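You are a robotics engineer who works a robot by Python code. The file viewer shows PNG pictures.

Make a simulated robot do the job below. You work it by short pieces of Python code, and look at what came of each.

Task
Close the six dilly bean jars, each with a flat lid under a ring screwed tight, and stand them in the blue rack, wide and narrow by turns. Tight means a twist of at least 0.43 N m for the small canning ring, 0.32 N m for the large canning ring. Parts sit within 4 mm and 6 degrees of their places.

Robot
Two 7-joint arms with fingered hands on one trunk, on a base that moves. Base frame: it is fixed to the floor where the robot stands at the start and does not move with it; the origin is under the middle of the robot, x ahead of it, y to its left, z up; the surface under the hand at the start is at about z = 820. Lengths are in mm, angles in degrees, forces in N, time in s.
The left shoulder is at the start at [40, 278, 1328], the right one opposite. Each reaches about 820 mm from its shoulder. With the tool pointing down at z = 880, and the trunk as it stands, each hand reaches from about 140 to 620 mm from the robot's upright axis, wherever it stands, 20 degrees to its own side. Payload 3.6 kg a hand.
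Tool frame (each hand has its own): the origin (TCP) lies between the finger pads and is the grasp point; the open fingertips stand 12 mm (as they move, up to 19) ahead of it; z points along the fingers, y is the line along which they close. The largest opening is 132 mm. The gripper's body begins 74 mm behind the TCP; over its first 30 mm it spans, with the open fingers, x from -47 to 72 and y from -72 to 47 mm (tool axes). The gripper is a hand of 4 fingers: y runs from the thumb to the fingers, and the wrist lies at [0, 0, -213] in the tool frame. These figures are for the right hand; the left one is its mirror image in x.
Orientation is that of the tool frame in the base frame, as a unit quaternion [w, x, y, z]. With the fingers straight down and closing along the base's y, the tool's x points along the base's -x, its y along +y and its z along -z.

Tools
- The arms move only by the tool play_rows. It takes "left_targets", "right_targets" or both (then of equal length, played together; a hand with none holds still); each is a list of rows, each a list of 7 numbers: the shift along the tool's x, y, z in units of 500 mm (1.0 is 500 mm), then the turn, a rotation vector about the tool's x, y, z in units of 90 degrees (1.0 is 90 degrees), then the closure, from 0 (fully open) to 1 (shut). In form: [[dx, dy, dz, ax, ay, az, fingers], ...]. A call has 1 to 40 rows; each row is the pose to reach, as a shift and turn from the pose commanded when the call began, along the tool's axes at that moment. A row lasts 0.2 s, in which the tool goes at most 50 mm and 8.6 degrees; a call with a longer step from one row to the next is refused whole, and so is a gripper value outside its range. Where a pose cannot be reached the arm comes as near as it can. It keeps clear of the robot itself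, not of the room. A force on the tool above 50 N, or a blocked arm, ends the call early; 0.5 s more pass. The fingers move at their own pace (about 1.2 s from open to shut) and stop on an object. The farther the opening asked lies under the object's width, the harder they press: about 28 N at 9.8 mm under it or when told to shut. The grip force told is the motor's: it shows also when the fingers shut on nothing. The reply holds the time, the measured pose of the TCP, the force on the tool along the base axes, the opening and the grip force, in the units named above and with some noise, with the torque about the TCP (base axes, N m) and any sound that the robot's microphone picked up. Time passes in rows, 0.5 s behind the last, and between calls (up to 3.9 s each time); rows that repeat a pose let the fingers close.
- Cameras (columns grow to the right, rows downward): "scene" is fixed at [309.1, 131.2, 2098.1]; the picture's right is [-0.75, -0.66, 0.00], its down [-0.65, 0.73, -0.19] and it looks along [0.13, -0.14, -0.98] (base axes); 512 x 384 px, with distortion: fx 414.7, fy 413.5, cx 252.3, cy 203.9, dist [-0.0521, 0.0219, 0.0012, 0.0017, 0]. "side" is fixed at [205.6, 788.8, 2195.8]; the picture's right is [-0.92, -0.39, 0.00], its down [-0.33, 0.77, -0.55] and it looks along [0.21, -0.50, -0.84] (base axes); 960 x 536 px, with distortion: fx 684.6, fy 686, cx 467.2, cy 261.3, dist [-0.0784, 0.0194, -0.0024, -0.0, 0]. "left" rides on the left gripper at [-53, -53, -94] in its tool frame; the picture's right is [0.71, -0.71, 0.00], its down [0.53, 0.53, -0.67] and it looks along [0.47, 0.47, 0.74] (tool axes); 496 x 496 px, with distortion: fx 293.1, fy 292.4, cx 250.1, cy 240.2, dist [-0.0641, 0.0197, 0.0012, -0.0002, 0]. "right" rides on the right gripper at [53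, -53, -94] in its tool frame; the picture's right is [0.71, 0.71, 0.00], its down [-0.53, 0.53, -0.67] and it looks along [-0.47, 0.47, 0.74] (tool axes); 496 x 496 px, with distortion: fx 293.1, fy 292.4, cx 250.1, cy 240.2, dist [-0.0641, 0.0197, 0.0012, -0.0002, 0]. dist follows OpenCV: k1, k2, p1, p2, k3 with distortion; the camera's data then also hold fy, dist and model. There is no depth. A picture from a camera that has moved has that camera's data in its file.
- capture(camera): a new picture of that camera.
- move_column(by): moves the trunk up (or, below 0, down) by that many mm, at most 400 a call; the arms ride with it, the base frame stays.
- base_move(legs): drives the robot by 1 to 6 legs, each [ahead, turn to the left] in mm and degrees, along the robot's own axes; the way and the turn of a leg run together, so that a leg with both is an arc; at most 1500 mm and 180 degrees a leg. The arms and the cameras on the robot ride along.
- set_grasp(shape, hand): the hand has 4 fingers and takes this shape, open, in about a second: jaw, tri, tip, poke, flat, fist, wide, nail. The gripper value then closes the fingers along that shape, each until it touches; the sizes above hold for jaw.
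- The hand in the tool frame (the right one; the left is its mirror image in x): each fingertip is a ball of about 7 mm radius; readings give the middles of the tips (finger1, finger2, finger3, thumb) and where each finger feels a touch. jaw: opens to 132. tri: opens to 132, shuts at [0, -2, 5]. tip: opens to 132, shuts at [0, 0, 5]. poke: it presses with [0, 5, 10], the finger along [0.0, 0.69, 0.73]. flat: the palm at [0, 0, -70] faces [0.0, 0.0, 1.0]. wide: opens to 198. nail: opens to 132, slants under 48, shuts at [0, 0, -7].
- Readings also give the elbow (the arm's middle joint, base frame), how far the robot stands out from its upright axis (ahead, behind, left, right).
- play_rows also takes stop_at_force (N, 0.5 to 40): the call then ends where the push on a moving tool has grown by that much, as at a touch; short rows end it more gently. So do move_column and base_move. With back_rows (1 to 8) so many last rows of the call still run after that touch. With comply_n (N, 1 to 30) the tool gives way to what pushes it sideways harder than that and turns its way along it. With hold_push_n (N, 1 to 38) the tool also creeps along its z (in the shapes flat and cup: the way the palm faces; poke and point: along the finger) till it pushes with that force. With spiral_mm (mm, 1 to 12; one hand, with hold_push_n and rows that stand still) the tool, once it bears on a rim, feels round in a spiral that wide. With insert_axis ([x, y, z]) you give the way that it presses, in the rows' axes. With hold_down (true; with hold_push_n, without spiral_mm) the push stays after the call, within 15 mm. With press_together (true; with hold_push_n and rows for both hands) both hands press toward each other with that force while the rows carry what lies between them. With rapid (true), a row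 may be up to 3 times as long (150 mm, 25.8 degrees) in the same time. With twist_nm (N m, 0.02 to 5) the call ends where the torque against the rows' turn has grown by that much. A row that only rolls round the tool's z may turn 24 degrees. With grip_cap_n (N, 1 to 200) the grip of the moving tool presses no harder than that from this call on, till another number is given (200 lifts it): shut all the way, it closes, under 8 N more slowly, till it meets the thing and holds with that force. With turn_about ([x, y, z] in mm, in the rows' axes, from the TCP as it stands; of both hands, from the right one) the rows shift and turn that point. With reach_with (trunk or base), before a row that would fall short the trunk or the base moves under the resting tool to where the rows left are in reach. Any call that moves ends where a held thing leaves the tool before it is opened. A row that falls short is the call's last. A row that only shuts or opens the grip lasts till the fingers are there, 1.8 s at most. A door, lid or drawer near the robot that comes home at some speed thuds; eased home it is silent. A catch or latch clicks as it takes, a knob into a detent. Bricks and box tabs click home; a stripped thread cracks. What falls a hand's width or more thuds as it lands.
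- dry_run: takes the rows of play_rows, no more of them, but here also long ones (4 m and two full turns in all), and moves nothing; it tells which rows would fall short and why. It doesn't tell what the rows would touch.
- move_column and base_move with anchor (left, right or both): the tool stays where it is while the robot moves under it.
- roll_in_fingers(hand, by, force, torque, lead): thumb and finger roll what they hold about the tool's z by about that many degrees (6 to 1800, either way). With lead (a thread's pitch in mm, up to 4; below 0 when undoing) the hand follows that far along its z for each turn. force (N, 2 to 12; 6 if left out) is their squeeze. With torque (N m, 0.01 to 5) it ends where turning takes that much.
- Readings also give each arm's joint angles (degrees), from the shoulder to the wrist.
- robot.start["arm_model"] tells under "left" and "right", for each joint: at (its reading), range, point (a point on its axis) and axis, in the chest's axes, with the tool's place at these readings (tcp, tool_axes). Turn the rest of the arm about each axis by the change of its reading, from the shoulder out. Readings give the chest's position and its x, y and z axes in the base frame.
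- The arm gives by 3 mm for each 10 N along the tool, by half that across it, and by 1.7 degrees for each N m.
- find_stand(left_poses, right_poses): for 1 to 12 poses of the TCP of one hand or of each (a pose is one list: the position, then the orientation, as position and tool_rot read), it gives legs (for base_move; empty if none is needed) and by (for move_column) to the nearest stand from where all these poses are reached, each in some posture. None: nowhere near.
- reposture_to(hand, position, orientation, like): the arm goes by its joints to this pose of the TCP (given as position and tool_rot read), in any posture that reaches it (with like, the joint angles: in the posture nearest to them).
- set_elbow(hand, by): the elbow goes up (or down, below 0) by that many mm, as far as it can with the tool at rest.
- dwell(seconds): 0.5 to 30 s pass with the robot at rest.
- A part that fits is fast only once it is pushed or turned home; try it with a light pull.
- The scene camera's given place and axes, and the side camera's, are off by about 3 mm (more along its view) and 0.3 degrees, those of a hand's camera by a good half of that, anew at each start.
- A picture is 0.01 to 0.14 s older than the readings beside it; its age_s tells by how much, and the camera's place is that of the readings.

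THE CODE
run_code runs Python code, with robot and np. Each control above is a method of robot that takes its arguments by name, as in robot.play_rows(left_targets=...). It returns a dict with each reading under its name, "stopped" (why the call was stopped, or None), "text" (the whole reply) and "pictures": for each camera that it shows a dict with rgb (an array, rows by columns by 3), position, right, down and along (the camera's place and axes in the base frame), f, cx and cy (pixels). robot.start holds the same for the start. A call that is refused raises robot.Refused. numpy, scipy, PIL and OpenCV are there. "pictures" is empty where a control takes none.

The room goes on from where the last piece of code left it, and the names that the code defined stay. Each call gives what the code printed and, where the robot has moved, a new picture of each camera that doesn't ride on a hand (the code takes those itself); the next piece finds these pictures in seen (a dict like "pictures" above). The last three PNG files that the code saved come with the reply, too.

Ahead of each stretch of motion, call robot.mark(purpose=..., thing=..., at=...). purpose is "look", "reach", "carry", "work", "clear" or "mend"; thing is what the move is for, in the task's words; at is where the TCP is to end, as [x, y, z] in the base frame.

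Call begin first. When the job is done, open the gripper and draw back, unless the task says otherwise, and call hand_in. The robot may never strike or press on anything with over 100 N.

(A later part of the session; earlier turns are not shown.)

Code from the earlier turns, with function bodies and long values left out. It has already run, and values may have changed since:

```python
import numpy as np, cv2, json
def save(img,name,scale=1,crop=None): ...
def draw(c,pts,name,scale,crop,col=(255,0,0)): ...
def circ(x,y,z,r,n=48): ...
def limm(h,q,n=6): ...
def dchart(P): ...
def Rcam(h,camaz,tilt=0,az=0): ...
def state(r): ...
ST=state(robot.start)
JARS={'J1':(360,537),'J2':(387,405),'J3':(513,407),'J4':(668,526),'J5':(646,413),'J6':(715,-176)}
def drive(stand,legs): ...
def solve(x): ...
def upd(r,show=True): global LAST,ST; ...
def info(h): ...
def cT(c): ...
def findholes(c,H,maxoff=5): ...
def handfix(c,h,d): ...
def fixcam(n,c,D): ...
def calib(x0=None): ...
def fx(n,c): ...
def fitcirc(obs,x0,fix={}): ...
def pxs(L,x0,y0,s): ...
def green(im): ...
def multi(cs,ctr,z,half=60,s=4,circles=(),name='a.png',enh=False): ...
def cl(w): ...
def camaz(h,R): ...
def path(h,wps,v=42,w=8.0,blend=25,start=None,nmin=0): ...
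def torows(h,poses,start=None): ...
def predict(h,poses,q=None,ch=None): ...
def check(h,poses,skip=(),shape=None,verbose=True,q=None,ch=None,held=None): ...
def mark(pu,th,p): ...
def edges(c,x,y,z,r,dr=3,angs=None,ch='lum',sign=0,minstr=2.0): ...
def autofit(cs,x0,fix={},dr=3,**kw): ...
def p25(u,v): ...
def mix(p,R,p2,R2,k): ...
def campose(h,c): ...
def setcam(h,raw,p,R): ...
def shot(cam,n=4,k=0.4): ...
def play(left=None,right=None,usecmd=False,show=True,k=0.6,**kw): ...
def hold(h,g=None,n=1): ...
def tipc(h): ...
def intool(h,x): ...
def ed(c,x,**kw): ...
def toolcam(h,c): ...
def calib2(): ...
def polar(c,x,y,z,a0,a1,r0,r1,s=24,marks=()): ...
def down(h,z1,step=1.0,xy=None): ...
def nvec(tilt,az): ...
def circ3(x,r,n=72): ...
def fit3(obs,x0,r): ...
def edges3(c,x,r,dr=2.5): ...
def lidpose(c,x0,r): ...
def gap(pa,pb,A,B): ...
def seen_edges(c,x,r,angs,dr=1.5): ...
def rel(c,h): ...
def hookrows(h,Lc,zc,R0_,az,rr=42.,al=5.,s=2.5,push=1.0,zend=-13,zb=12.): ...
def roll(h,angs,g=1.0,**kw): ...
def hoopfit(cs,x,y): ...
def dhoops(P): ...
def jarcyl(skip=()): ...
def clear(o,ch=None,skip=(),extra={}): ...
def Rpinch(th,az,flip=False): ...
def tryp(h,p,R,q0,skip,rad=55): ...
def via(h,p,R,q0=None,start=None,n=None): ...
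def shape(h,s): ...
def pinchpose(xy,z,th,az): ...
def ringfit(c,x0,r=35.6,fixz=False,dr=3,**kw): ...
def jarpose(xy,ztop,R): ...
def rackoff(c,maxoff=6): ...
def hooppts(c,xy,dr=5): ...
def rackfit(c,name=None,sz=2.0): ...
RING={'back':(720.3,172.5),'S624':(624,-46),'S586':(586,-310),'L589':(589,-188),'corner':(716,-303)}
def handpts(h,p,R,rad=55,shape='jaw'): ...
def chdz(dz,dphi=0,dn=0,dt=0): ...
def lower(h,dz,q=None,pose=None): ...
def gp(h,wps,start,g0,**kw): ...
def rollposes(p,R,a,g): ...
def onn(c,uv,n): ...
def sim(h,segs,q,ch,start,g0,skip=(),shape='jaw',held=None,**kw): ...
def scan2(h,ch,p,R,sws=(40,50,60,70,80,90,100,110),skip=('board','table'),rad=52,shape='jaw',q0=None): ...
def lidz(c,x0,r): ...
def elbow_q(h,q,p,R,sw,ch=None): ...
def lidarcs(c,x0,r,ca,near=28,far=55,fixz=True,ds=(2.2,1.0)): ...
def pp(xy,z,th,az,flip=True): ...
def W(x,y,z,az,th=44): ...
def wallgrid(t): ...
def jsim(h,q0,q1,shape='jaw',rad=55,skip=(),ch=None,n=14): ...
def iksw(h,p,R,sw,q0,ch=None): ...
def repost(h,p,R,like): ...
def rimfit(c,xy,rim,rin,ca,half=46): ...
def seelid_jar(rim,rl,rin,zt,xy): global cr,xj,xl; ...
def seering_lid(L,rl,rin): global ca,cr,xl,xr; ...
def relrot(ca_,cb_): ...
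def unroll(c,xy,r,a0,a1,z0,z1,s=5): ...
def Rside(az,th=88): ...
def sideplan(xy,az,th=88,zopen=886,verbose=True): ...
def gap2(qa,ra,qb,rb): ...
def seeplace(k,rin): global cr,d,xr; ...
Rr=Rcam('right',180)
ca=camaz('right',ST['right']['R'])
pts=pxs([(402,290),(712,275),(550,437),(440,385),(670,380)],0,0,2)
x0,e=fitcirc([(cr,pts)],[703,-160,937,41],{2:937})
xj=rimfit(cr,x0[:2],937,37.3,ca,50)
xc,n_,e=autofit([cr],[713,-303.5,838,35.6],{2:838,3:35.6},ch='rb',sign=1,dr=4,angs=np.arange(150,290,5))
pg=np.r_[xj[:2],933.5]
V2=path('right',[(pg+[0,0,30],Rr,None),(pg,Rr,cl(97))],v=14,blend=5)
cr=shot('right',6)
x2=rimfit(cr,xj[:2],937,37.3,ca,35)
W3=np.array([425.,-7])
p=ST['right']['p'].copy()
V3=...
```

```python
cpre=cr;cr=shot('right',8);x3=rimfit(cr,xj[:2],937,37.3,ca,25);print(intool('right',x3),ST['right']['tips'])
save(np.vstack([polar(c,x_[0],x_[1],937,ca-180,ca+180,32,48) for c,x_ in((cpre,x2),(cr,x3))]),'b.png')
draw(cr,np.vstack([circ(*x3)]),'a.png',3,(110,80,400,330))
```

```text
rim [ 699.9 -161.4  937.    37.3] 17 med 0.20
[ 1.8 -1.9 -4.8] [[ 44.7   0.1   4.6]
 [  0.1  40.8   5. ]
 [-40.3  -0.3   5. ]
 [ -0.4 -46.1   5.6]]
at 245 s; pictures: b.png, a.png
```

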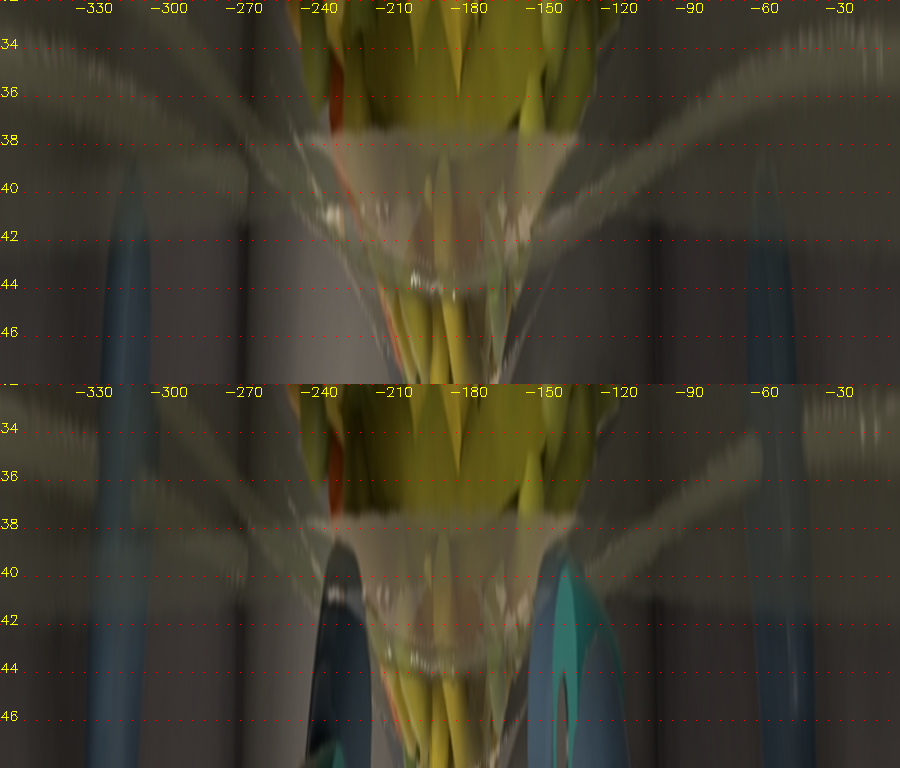

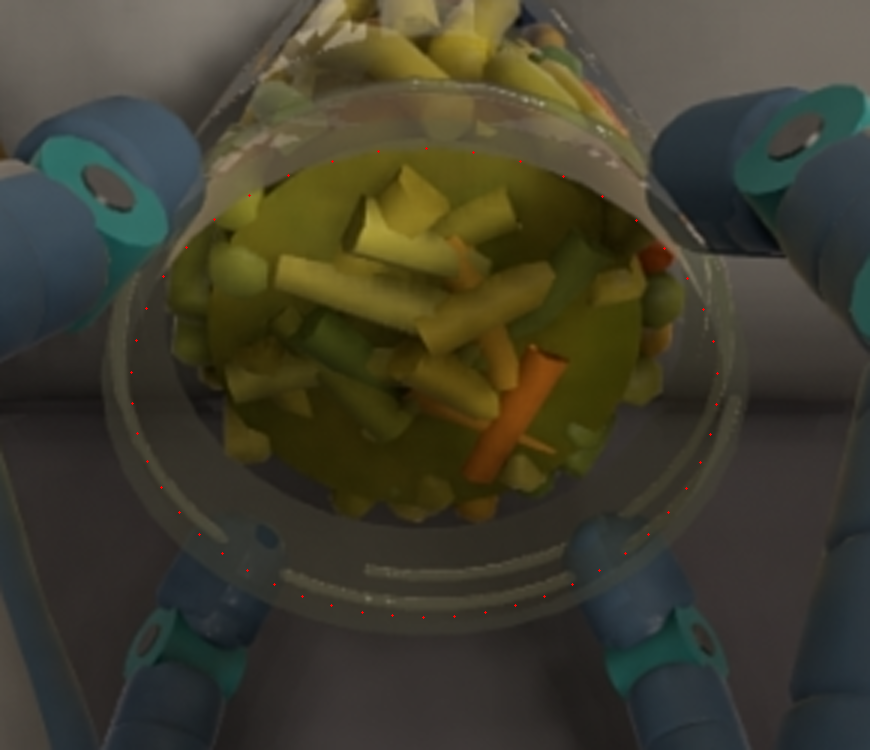

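```python
p=ST['right']['p'].copy();Wt=W3+[2.5,0]
V3=path('right',[(p+[0,0,42],Rr,1.),([590,-170,p[2]+42],Rr,1.),([490,-120,p[2]+42],Rr,1.),([*Wt,p[2]+42],Rr,1.),([*Wt,p[2]+16],Rr,1.)],v=22,blend=10)
mark('carry','dilly bean jar',[*Wt,p[2]])
play(right=V3)
cr=shot('right',8);s=ST['right'];x3=rimfit(cr,s['p'][:2]-[2.5,0],s['p'][2]+4.8,37.3,ca,25)
d=rackfit(cr)
draw(cr,np.vstack([circ(*x3),circ(504.9,179.1,829,152.5,300),[[n,-58,827] for n in range(340,522,3)],circ(x3[0],x3[1],822,41)]),'a.png',2,(0,0,496,496))
```

```text
t=250.6   {'right_touch': [[41.5, -0.7, 5.1], [1.1, 37.4, 4.3], [-38.0, -0.6, 4.7], [1.3, -43.4, 5.3]], "right joints allow a turn about the tool's z of": [140.0, -200.0]}
   off [0.1 0.5 2.5] right p [427.5  -6.7 949.7] tilt 0.1 q [ 41.4  82.6 -55.9 137.6  75.7 -79.8  28.2] sw 96 w 74.5 g 27.8 F [ 0.2 -0.1 -7.4] M [ 0.02 -0.   -0.03] [(66, 'elbow', 'wallR'), (68, 'upper', 'wallR')]
rim [424.6  -7.1 954.3  37.3] 17 med 0.10
rack seen off by [-0.  -0.1 -1.3] holes 6 hoops {'D': 9, 'C': 4} med 0.44
at 251 s; pictures: scene, side, a.png
```

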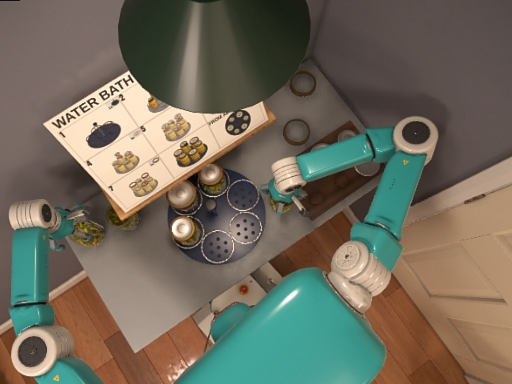

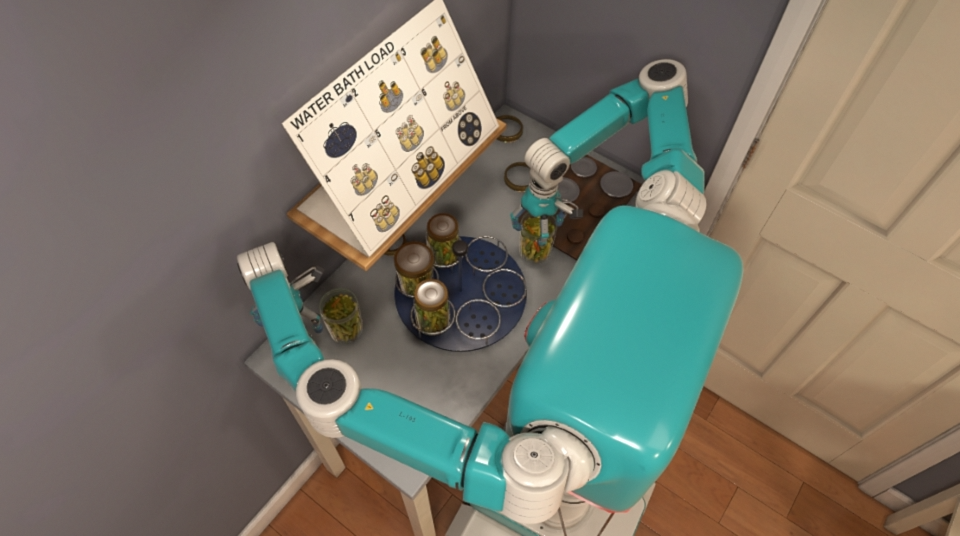

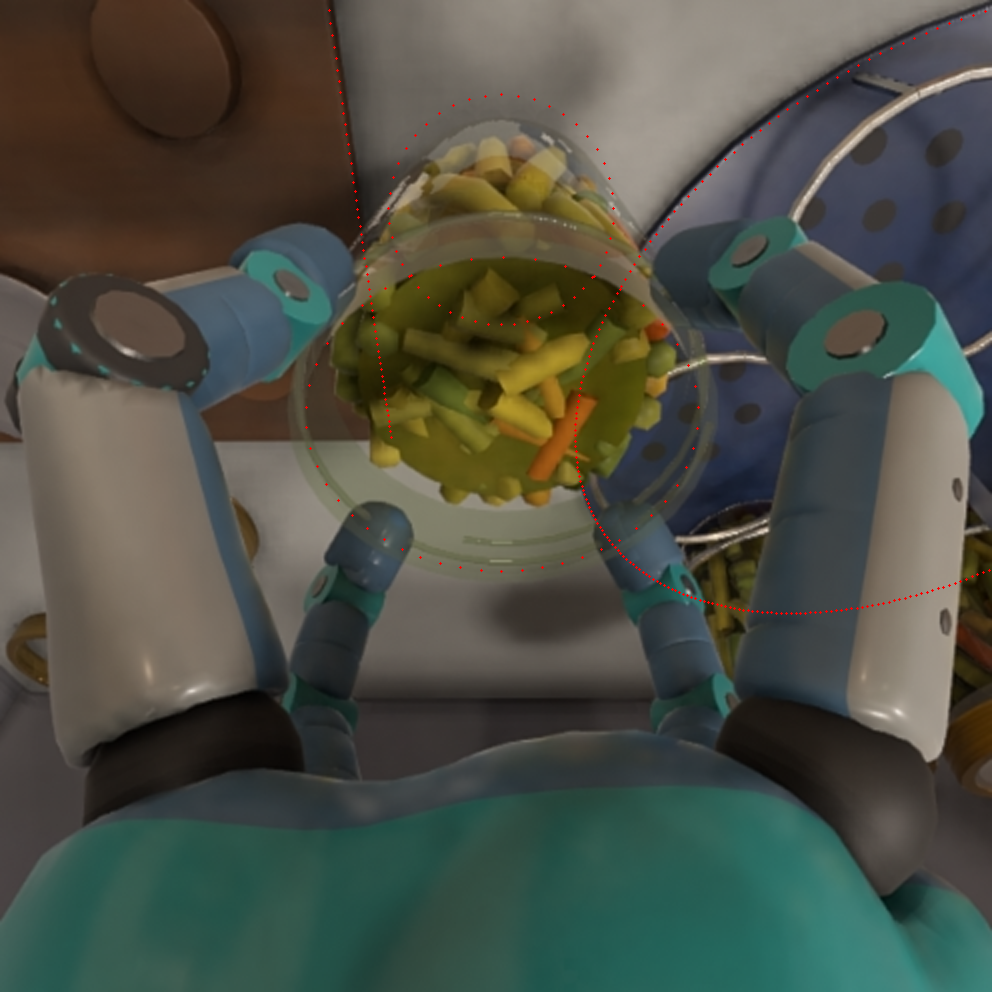

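```python
s=ST['right'];xy=s['p'][:2]+[0,-.5]
play(right=[(np.r_[xy,z],Rr,1.) for z in np.r_[np.arange(s['p'][2]-4,937,-4),np.arange(935.5,926,-1.3)]],stop_at_force=6)
s=ST['right'];p=s['p']-[0,0,1.5];JARS['J6']=(s['p'][0]-2,s['p'][1])
V0=[(p,Rr,1.),(p,Rr,cl(84)),(p+[-1,0,1],Rr,cl(98))]
V1=gp('right',[(p+[0,0,38],Rr,None),([450,-110,960],Rr,None),([474,-209,895],Rr,cl(102))],V0[-1][:2],cl(98),blend=12,v=34)
B=check('right',V0+V1,skip=('J6',));check('right',V1[2:],q=B[4][0]);print(np.array([a for a,b,c in V1]))
sim('right',[([474,-209,845],Rr,cl(97))],B[-1][0],ST['ch'],V1[-1][:2],cl(102),skip=('board','table'));
```

```text
t=253.0 STOP: stopped in row 10 (right hand): the force on the tool changed by as much as was asked; the commanded pose now lies on the row's line, as far along as the tool got {'right_touch': [[41.9, -0.5, 4.8], [0.8, 37.4, 5.0], [-38.1, -1.0, 5.2], [1.4, -43.2, 4.7]], "right joints allow a turn about the tool's z of": [160.0, -200.0], 'stopped in row 10 (right hand)': "the force on the tool changed by as much as was asked; the commanded pose now lies on the row's line, as far along as the tool got"}
   off [-0.8 -0.1  5.4] right p [426.7  -7.5 931.8] tilt 0.3 q [ 39.2  81.2 -56.9 136.5  72.6 -78.8  28.5] sw 96 w 74.5 g 28.1 F [ 0.  -0.2 -3.5] M [ 0.02 -0.06 -0.03] [(62, 'fing', 'hoops'), (67, 'elbow', 'wallR')]
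right 12 rows; end q [ 26.9  98.  -58.6 108.1  88.5 -55.8 -16.5] sw 119 lim 7 err 0.000 [(28, ('elbow', 'casing'), 10), (34, ('elbow', 'wallR'), 11), (41, ('upper', 'wallR'), 11), (43, ('upper', 'casing'), 10), (45, ('fore0', 'wallR'), 11)]
right 7 rows; end q [ 26.9  98.  -58.6 108.1  88.5 -55.8 -16.5] sw 119 lim 10 err 0.000 [(8, ('fing', 'J6'), 1), (28, ('elbow', 'casing'), 5), (34, ('elbow', 'wallR'), 6), (41, ('upper', 'wallR'), 6), (43, ('upper', 'casing'), 5)]
[[ 426.1   -7.7  946.7]
 [ 430.5  -24.3  966.5]
 [ 438.   -57.2  964.3]
 [ 445.5  -90.1  961.5]
 [ 452.8 -121.4  952.1]
 [ 459.5 -149.3  934.2]
 [ 466.2 -177.   916. ]
 [ 471.4 -198.3  902. ]
 [ 474.  -209.   895. ]]
right 3 rows; end q [ 25.   91.4 -61.  103.1  83.3 -52.7 -15.7] sw 119 lim 37 err 0.000 [(27, ('fing', 'rL589'), 2), (30, ('elbow', 'casing'), 0), (34, ('elbow', 'wallR'), 0), (41, ('upper', 'wallR'), 0), (45, ('fore0', 'wallR'), 0)]
at 253 s; pictures: scene, side
```

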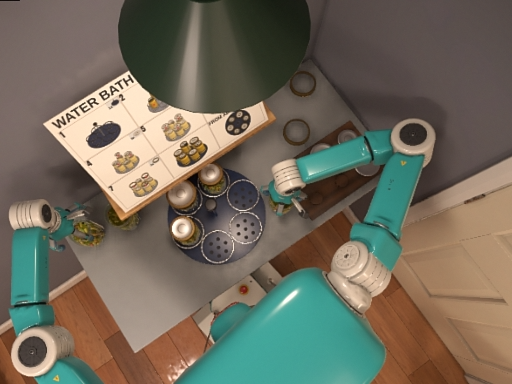

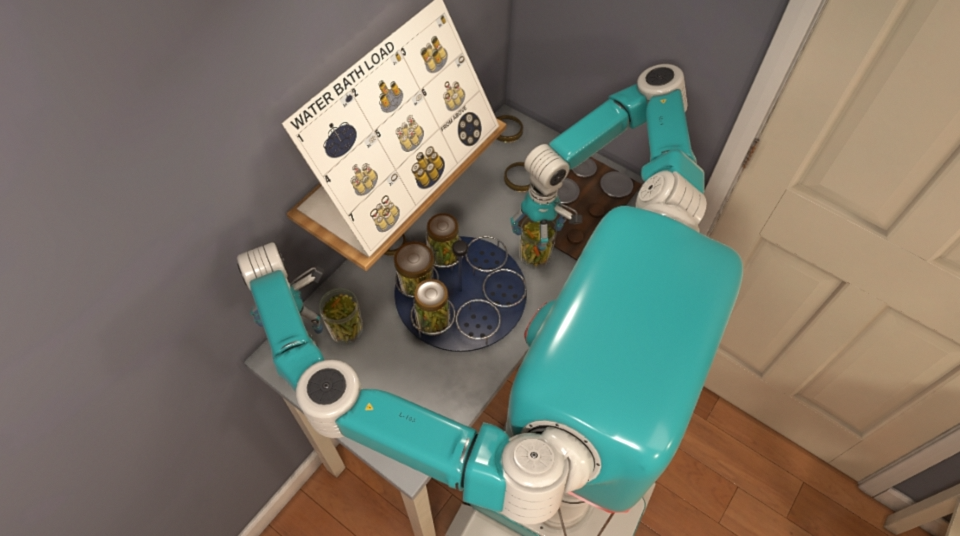

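```python
V1=gp('right',[(p+[0,0,50],Rr,None),([450,-115,972],Rr,None),([474,-209,895],Rr,cl(102))],V0[-1][:2],cl(98),blend=10,v=30)
B=check('right',V0+V1,skip=('J6',));check('right',V1[2:],q=B[4][0]);print(np.array([a for a,b,c in V1])[:4])
mark('reach','flat lid',[474,-209,845])
play(right=V0+V1)
cr=shot('right');x,n_,e=autofit([cr],[474,-209,840.8,41.9],{2:840.8},ch='rb',sign=1,dr=4);print(x,n_,e)
draw(cr,circ(*x),'a.png',2,(0,0,496,496))
```

```text
right 14 rows; end q [ 27.   98.  -58.7 108.1  88.5 -55.8 -16.5] sw 119 lim 6 err 0.000 [(27, ('elbow', 'casing'), 12), (34, ('elbow', 'wallR'), 13), (41, ('upper', 'wallR'), 13), (43, ('upper', 'casing'), 11), (45, ('fore0', 'wallR'), 13)]
right 9 rows; end q [ 27.   98.  -58.7 108.1  88.5 -55.8 -16.5] sw 119 lim 7 err 0.000 [(20, ('fing', 'J6'), 2), (27, ('elbow', 'casing'), 7), (34, ('elbow', 'wallR'), 8), (41, ('upper', 'wallR'), 8), (43, ('upper', 'casing'), 6)]
[[426.   -7.5 944.5]
 [426.7  -8.6 970.7]
 [432.2 -33.  978.3]
 [438.3 -61.2 976.2]]
t=256.9   {"right joints allow a turn about the tool's z of": [190.0, -150.0]}
   off [ 1.  -0.9  2.4] right p [ 474.6 -209.5  896.4] tilt 0.2 q [ 26.2  98.5 -57.3 108.3  89.  -56.6 -17. ] sw 118 w 99.7 g 0.1 F [ 0.  -0.4  0.2] M [0.01 0.   0.01] [(26, 'elbow', 'casing'), (33, 'elbow', 'wallR')]
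[ 471.5 -206.7  840.8   41.5] [55] 0.2
at 257 s; pictures: scene, side, a.png
```

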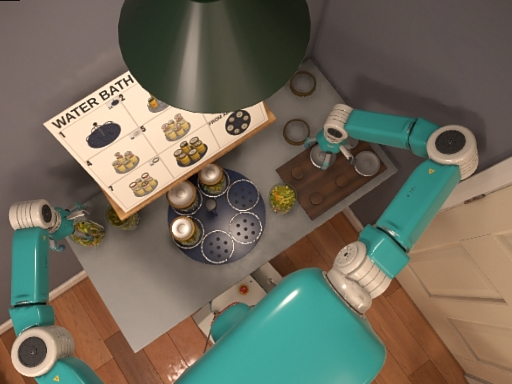

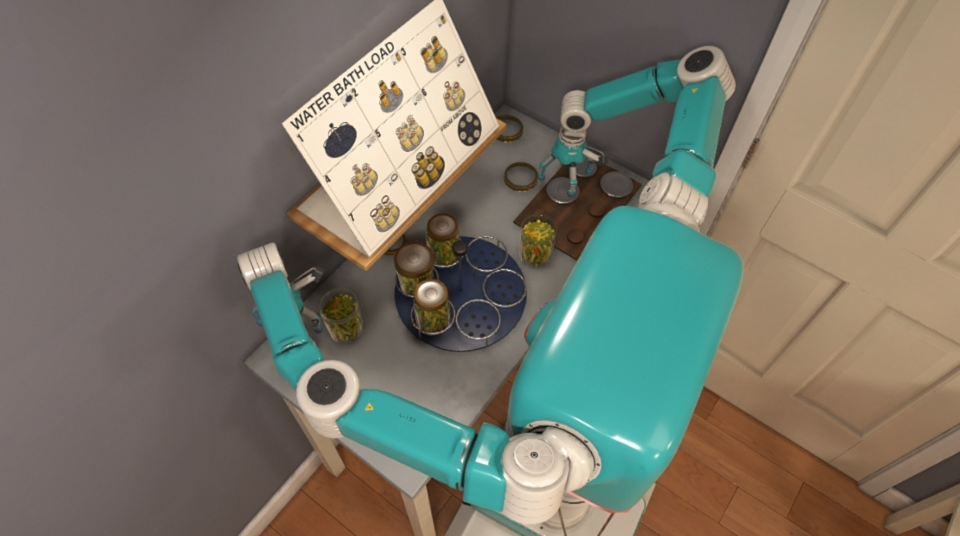

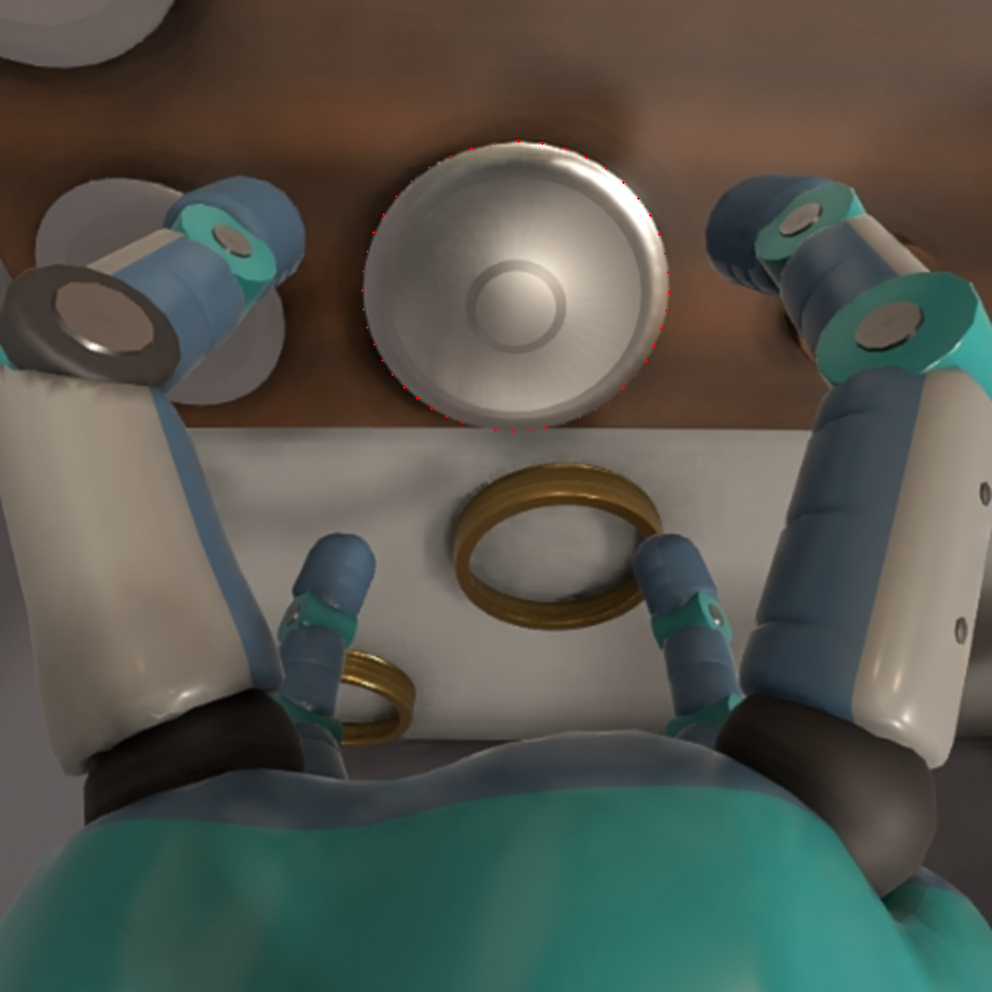

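```python
xq,n_,e=autofit([cr],[587,-188,838,35.6],{2:838,3:35.6},ch='rb',sign=1,dr=4,angs=np.arange(100,261,5));print('L589',xq,n_,e);RING['L589']=tuple(xq[:2])
xs,n_,e=autofit([cr],[472,-305,840.8,33.6],{2:840.8,3:33.6},ch='rb',sign=1,dr=4,angs=np.r_[np.arange(0,80,5),np.arange(170,260,5)]);print('S3',xs,n_,e)
print(lidz(cr,[*x[:2],840.8],41.9))
pg=np.array([*x[:2],845.])
play(right=path('right',[(pg+[0,0,22],Rr,cl(100)),(pg,Rr,cl(97))],v=13,blend=4))
cr=shot('right');x=lidz(cr,[*x[:2],840.5],41.9);print(x,intool('right',x),tipc('right'))
draw(cr,circ(*x),'a.png',3,(110,80,400,330))
```

```text
L589 [ 583.4 -186.9  838.    35.6] [29] 0.3
S3 [ 470.1 -304.1  840.8   33.6] [33] 0.5
[ 472.2 -206.7  839.6   41.9]
t=258.4   {"right joints allow a turn about the tool's z of": [180.0, -150.0]}
   off [-1.5  1.8  1.6] right p [ 470.6 -205.6  846. ] tilt 0.1 q [ 23.4  92.2 -59.5 104.8  82.9 -52.8 -14.9] sw 119 w 95.6 g 0.1 F [-0.1 -0.5 -0.7] M [-0.01  0.01  0.  ] [(9, 'fing', 'board'), (14, 'fing', 'table')]
[ 473.4 -207.   839.9   41.9] [-3.   0.9  5.8] [ 0.1 -0.  55.3  5.1]
at 258 s; pictures: scene, side, a.png
```

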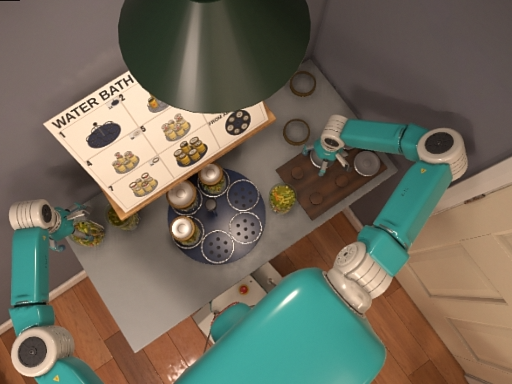

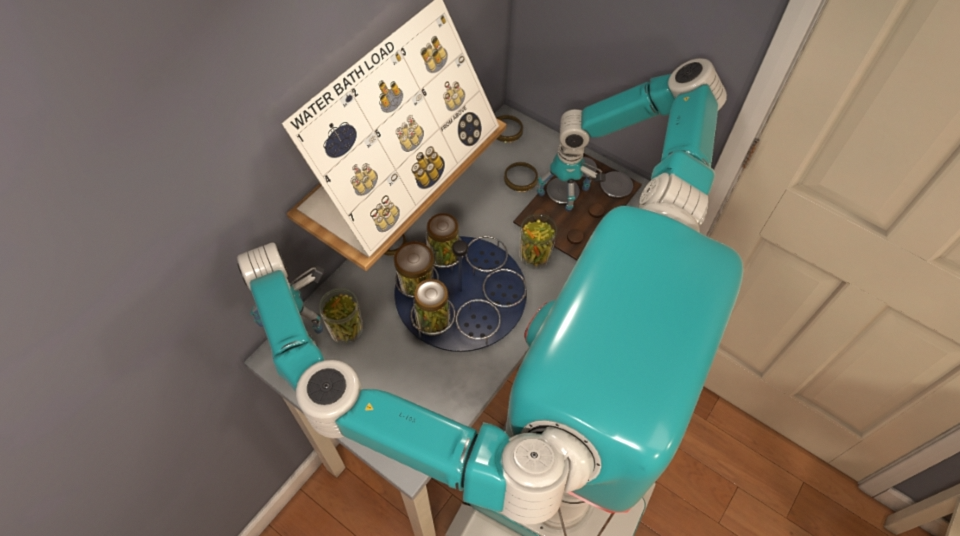

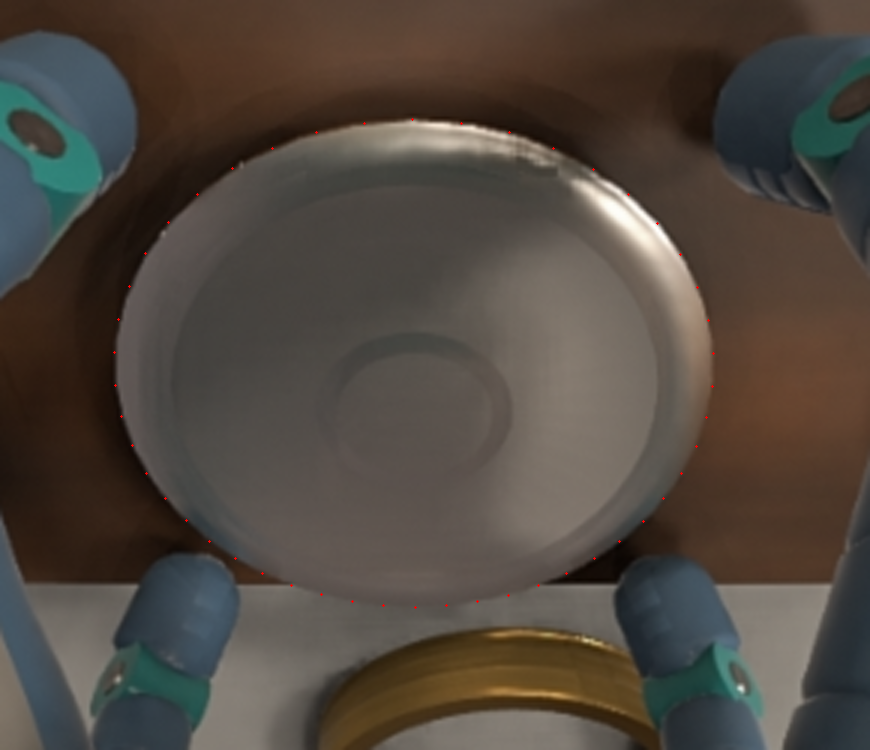

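```python
pg=np.r_[x[:2]-[.3,0],x[2]+4.2]
play(right=[(pg,Rr,cl(92)),(pg,Rr,cl(88)),(pg,Rr,1.),(pg,Rr,1.)],grip_cap_n=5)
cr=shot('right');x=lidz(cr,[*x[:2],840.5],41.9);print(x,intool('right',x),tipc('right'))
p=ST['right']['p'];Rw=Rcam('right',205)
V2=path('right',[(p+[0,0,45],Rr,None),([452,-125,965],Rcam('right',190),None),([*JARS['J6'],985],Rw,None)],blend=14,v=34)
B=check('right',[(a,b,cl(80)) for a,b,c in V2],skip=('board','table'))
```

```text
t=260.0   {'left_mean force': [0.29, 0.0, -0.36], 'right_mean force': [-0.17, 0.09, -0.02], 'right_touch': [[42.0, -0.7, 4.6], [1.5, 38.7, 4.9], [-40.2, -0.7, 5.3], [0.7, -42.9, 4.7]], "right joints allow a turn about the tool's z of": [180.0, -150.0]}
   off [ 1.3 -0.3 -0. ] right p [ 473.9 -207.1  844.1] tilt 0.1 q [ 23.5  91.6 -59.5 103.7  83.1 -52.8 -15.7] sw 118 w 79.5 g 5.5 F [ 0.1 -0.5 -0.9] M [ 0.04 -0.03  0.  ] [(6, 'fing', 'board'), (11, 'fing', 'table')]
[ 471.5 -207.7  840.6   41.9] [ 1.2 -1.6  3. ] [ 0.8 -2.  46.1  5.3]
right 10 rows; end q [ 43.1  84.7 -50.9 139.2  82.1 -82.9   3.1] sw 95 lim 5 err 0.000 [(20, ('fing', 'J6'), 6), (28, ('elbow', 'casing'), 2), (34, ('elbow', 'wallR'), 3), (35, ('fing', 'rL589'), 0), (41, ('upper', 'wallR'), 1)]
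at 260 s; pictures: scene, side
```

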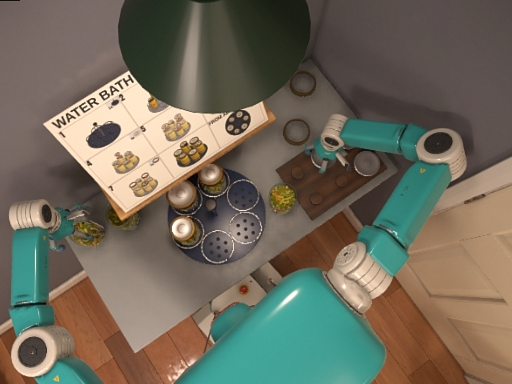

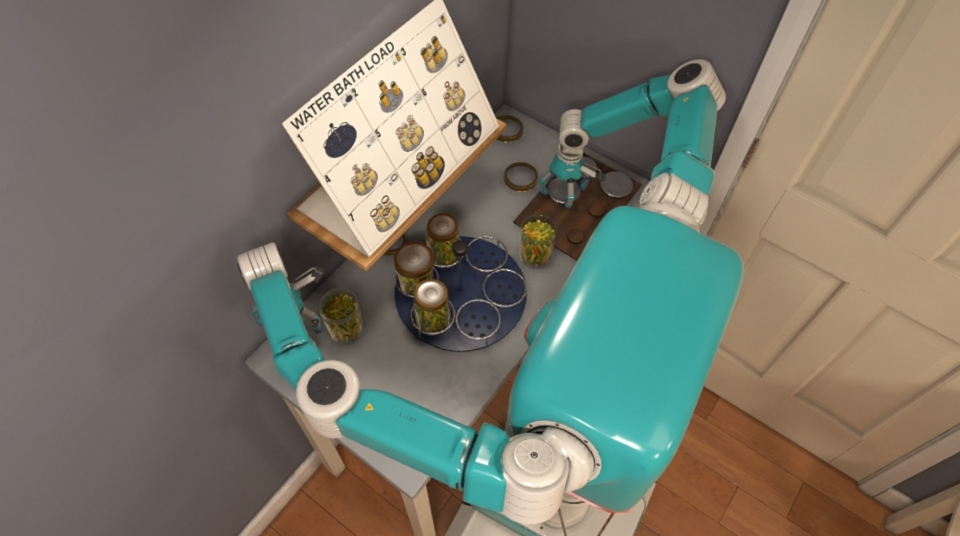

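```python
Rw=Rcam('right',232)
V2=path('right',[(p+[0,0,45],Rr,None),([452,-125,968],Rcam('right',205),None),([*JARS['J6'],985],Rw,None)],blend=14,v=34)
B=check('right',[(a,b,cl(80)) for a,b,c in V2],skip=('board','table'))
mark('carry','flat lid',[*JARS['J6'],943])
play(right=V2)
seelid_jar(937,41.9,37.3,3.2,JARS['J6'])
```

```text
right 10 rows; end q [ 43.3  84.8 -51.2 139.2  82.1 -82.8 -23.9] sw 95 lim 5 err 0.000 [(21, ('fing', 'J6'), 6), (27, ('elbow', 'casing'), 2), (34, ('elbow', 'wallR'), 3), (35, ('fing', 'rL589'), 0), (41, ('upper', 'wallR'), 1)]
t=262.8 STOP: stopped in row 10 (right hand): the held thing left the tool; the commanded pose is now the measured one {"right joints allow a turn about the tool's z of": [190.0, -150.0], 'stopped in row 10 (right hand)': 'the held thing left the tool; the commanded pose is now the measured one'}
   off [ 1.9 -0.8  1. ] right p [426.6  -8.4 986. ] tilt 0.5 q [ 44.9  85.3 -52.8 139.5  82.5 -82.5 -23.3] sw 96 w 54.2 g 0.1 F [-0.1  0.5  0.4] M [-0.04 -0.   -0.01] [(33, 'fing', 'J6'), (64, 'elbow', 'wallR')]
lid [426.8  -8.4 982.8  41.9] [-1.3 -0.1  2.6]
rim [423.4  -8.8 937.   37.3] 31 med 0.10
at 264 s; pictures: scene, side, a.png, b.png
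```

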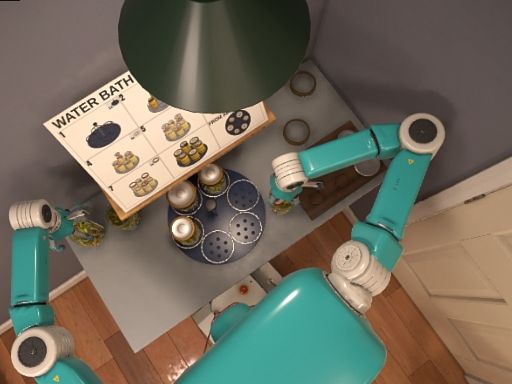

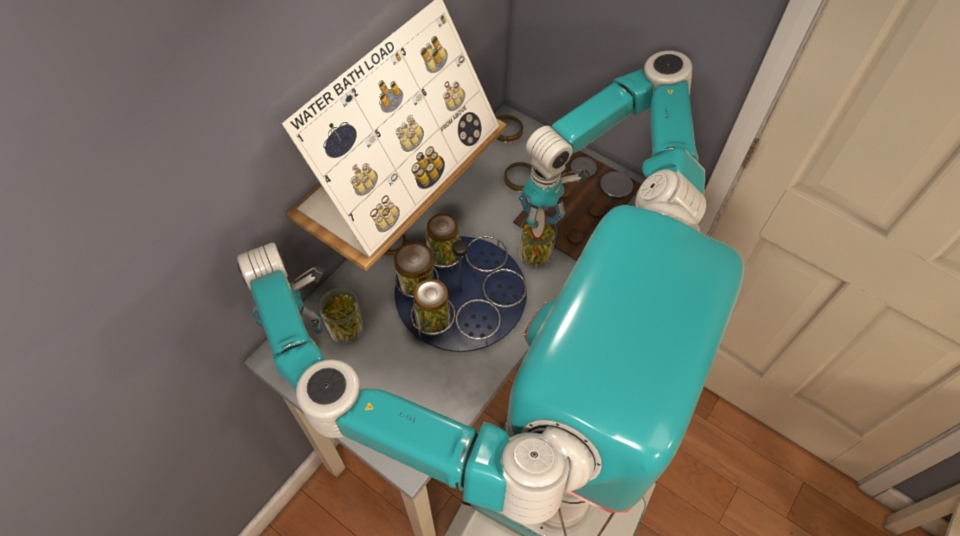

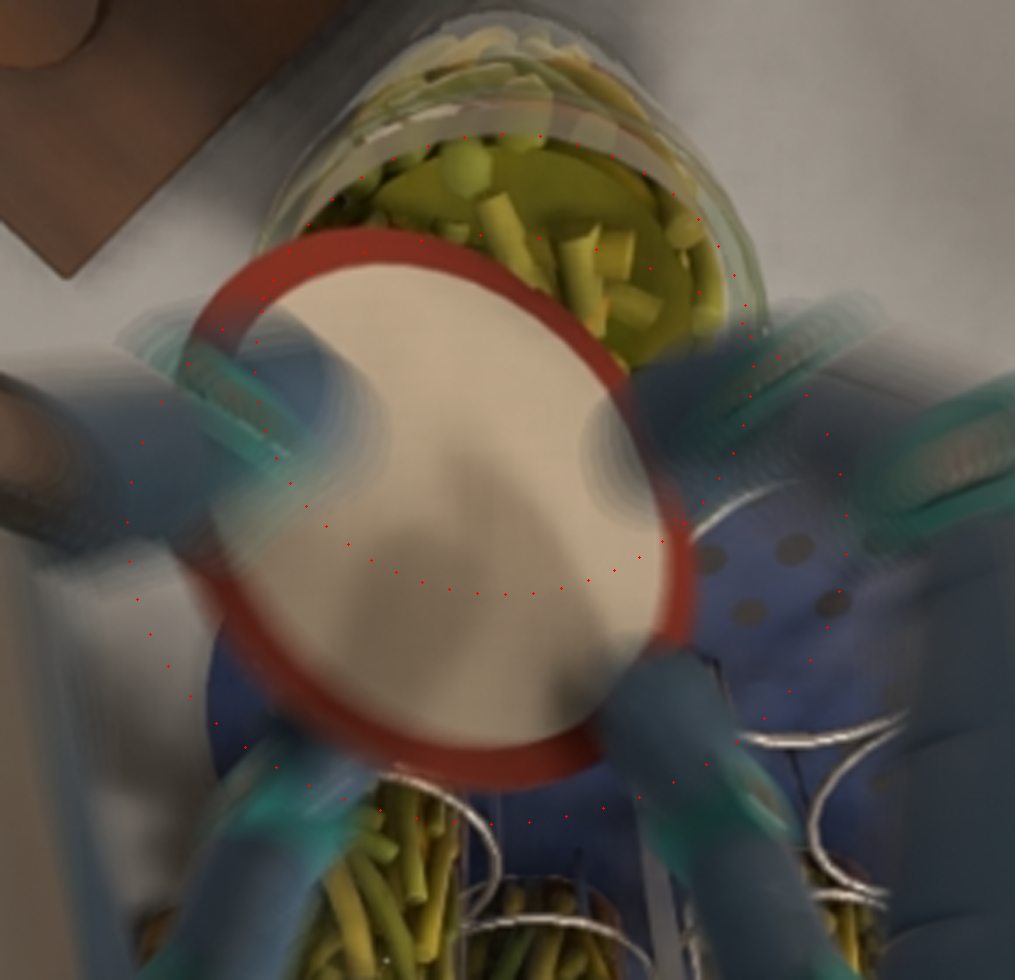

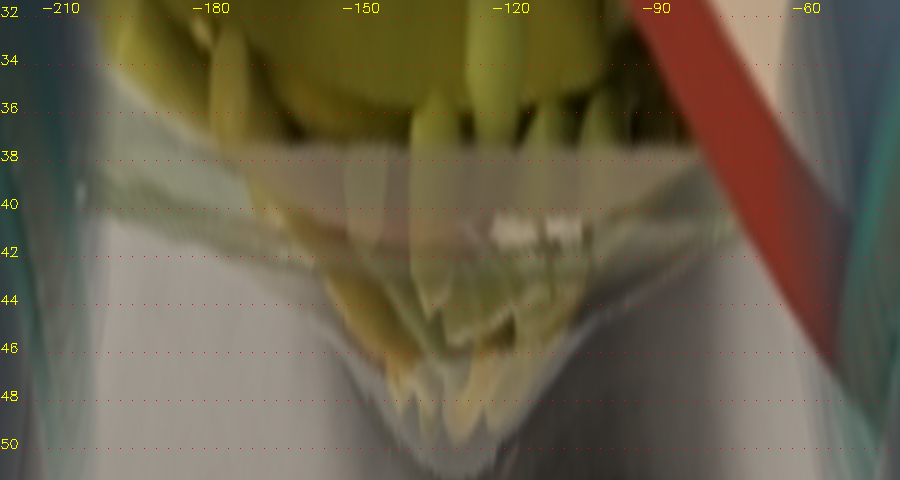

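```python
r=upd(robot.dwell(seconds=0.5));info('right');print(ST['right']['tips'])
cr=shot('right',6);save(cr['rgb'],'a.png',2)
cS=shot('side',6);save(cS['rgb'],'b.png',7,(480,160,610,290))
cC=shot('scene',6);save(cC['rgb'],'c.png',9,(240,150,340,240))
```

```text
t=264.4   {'left_mean force': [0.7, -0.05, 0.22], 'right_mean force': [-0.33, 0.17, 0.17], 'right_touch': [None, [-5.8, 12.2, 8.7], [-8.9, 0.1, 3.7], None]}
right p [426.6  -8.6 986.2] tilt 0.6 q [ 44.9  85.3 -52.8 139.5  82.6 -82.4 -23.3] sw 96 w 9.8 g 0.0 F [ 0.8 -0.1  0.5] M [ 0.01  0.01 -0.01] [(33, 'fing', 'J6'), (64, 'elbow', 'wallR')]
[[ 10.3   0.5   6. ]
 [ -0.7  12.2   6.1]
 [-14.8   0.1   5.2]
 [ -0.7 -11.9   4.2]]
at 264 s; pictures: scene, side, a.png, b.png, c.png
```

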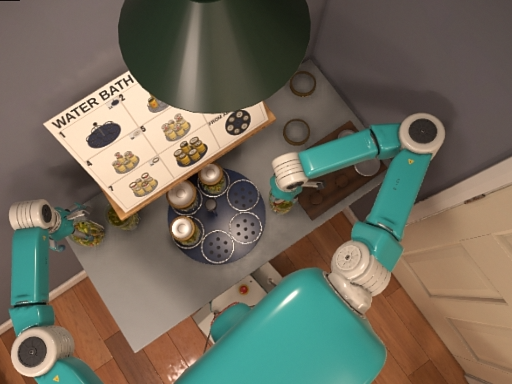

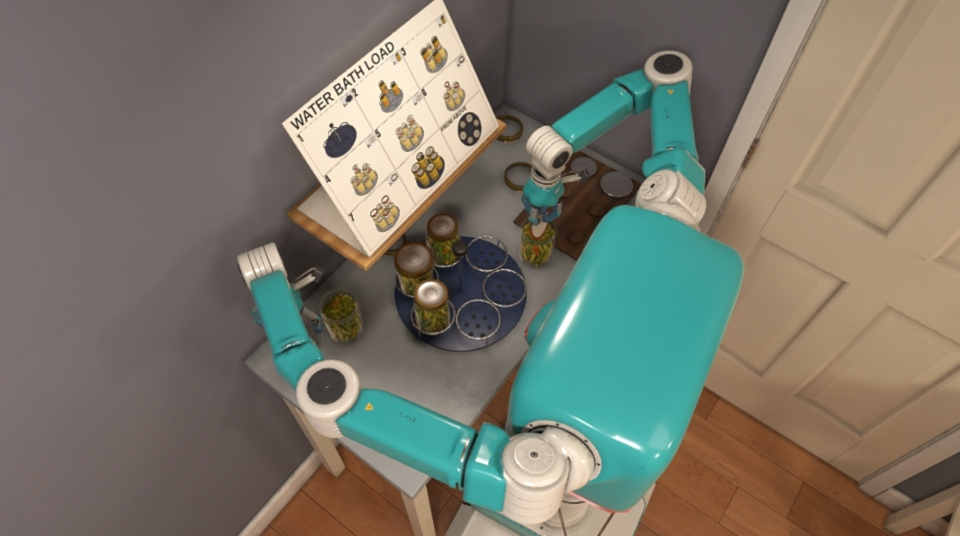

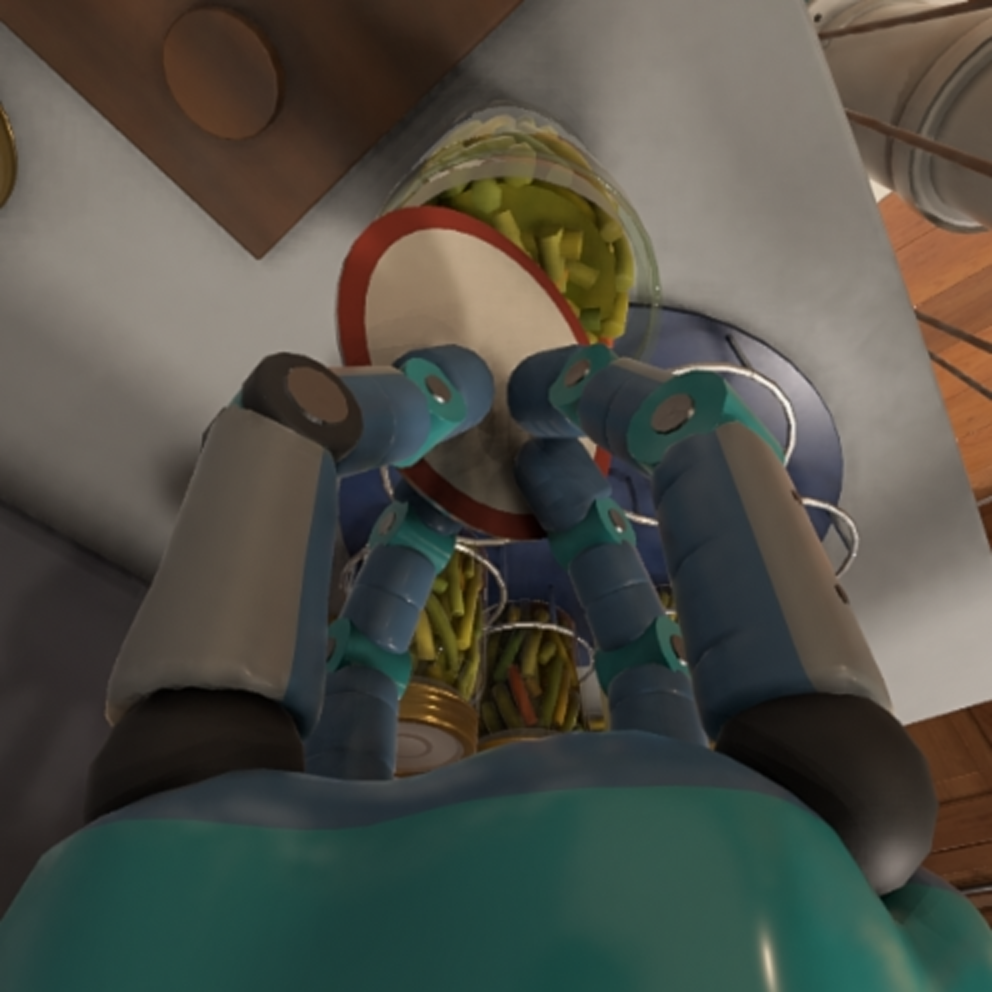

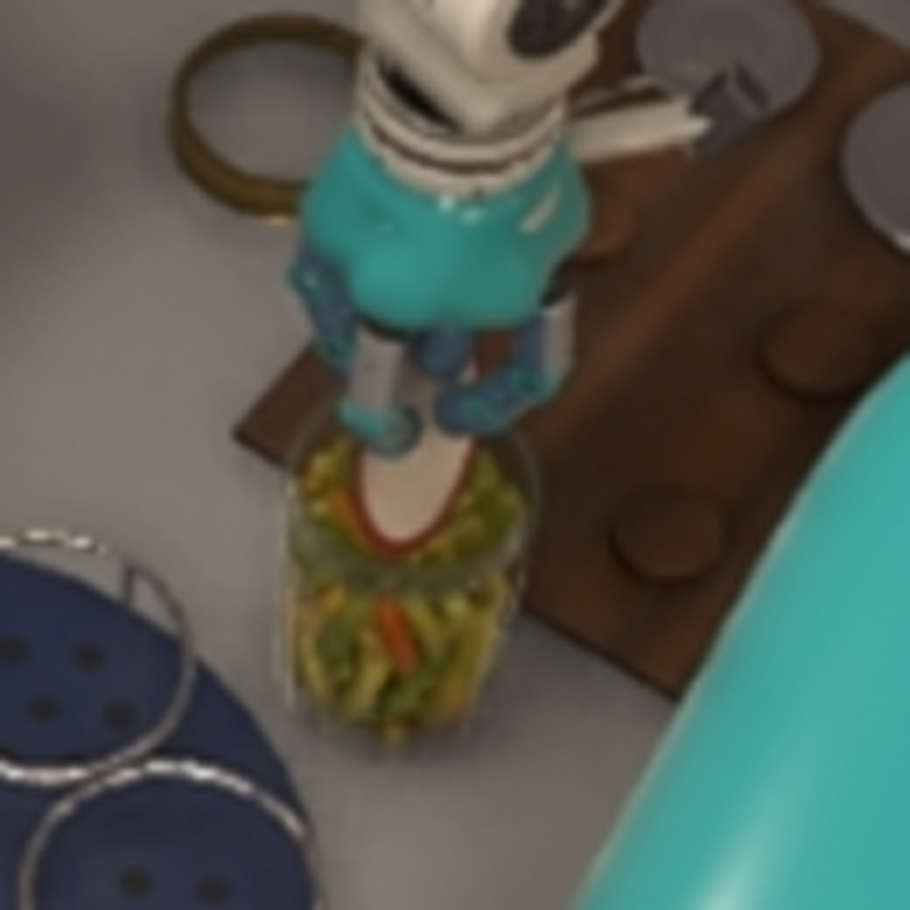

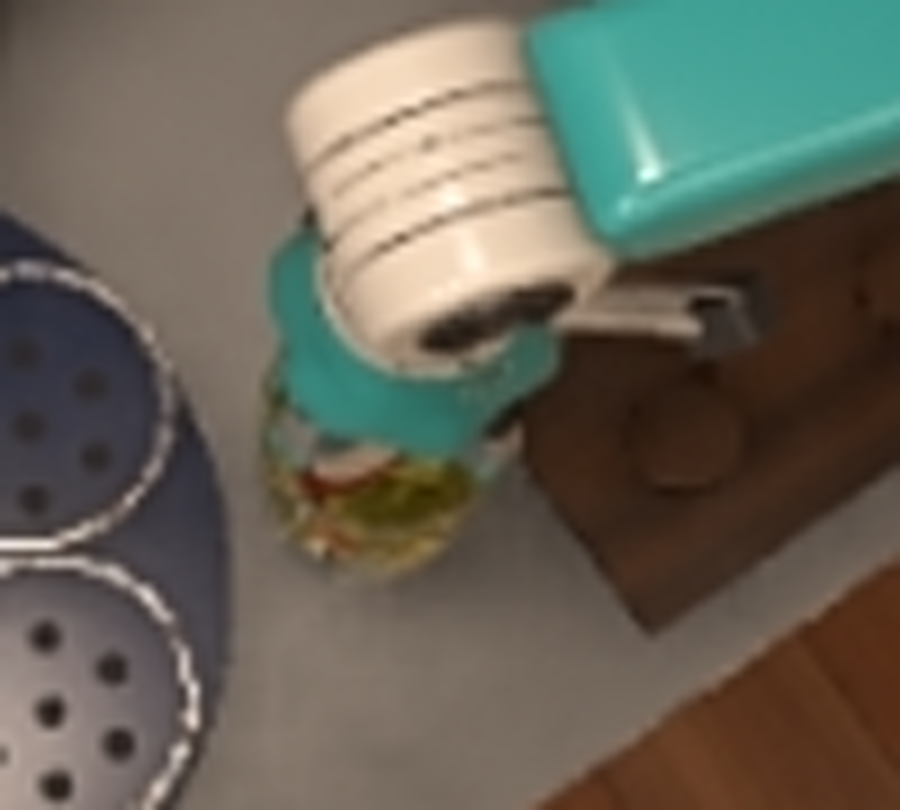

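```python
cr=shot('right',10);s=ST['right']
pts=pxs([(337,300),(345,255),(375,218),(425,205),(475,217),(530,257),(570,308),(588,340),(345,350),(610,465),(410,480),(455,517),(510,537),(545,535)],0,0,2)
ptsS=pxs([(397,557),(365,520),(355,470),(440,530),(470,475)],480,160,7)
best=None
for az0_ in(0,90,180,270):
    f,rms=fit3([(cr,pts)],[425,-8,957,80,az0_],41.9);print(f,rms)
f,rms=fit3([(cr,pts),(cS,ptsS)],[425,-8,957,80,187],41.9);print('both',f,rms)
print('tool x az',np.degrees(np.arctan2(s['R'][1,0],s['R'][0,0])),s['p'],s['p']+s['tips']@s['R'].T)
draw(cr,np.vstack([circ3(f,41.9,90),circ(423.4,-8.8,937,37.3)]),'a.png',4,(130,50,380,300))
draw(cS,np.vstack([circ3(f,41.9,60),circ(423.4,-8.8,937,41)]),'b.png',10,(500,190,590,280))
```

```text
[424.7 -11.  958.1 109.4   6.3] 1.110672786051571
[436.4 -13.3 961.5 141.9 139.6] 1.2651254484540349
[424.7 -11.  958.1  70.6 186.3] 1.1106724249709898
[436.4 -13.3 961.5  38.1 319.6] 1.2651254861394812
both [424.7 -11.  958.2  70.7 186.4] 0.9604585403179745
tool x az -173.248706294159 [425.6  -8.6 985.5] [[415.2  -9.3 979.6]
 [424.8   3.6 979.3]
 [440.2  -6.8 980.2]
 [427.6 -20.4 981.4]]
at 264 s; pictures: a.png, b.png
```

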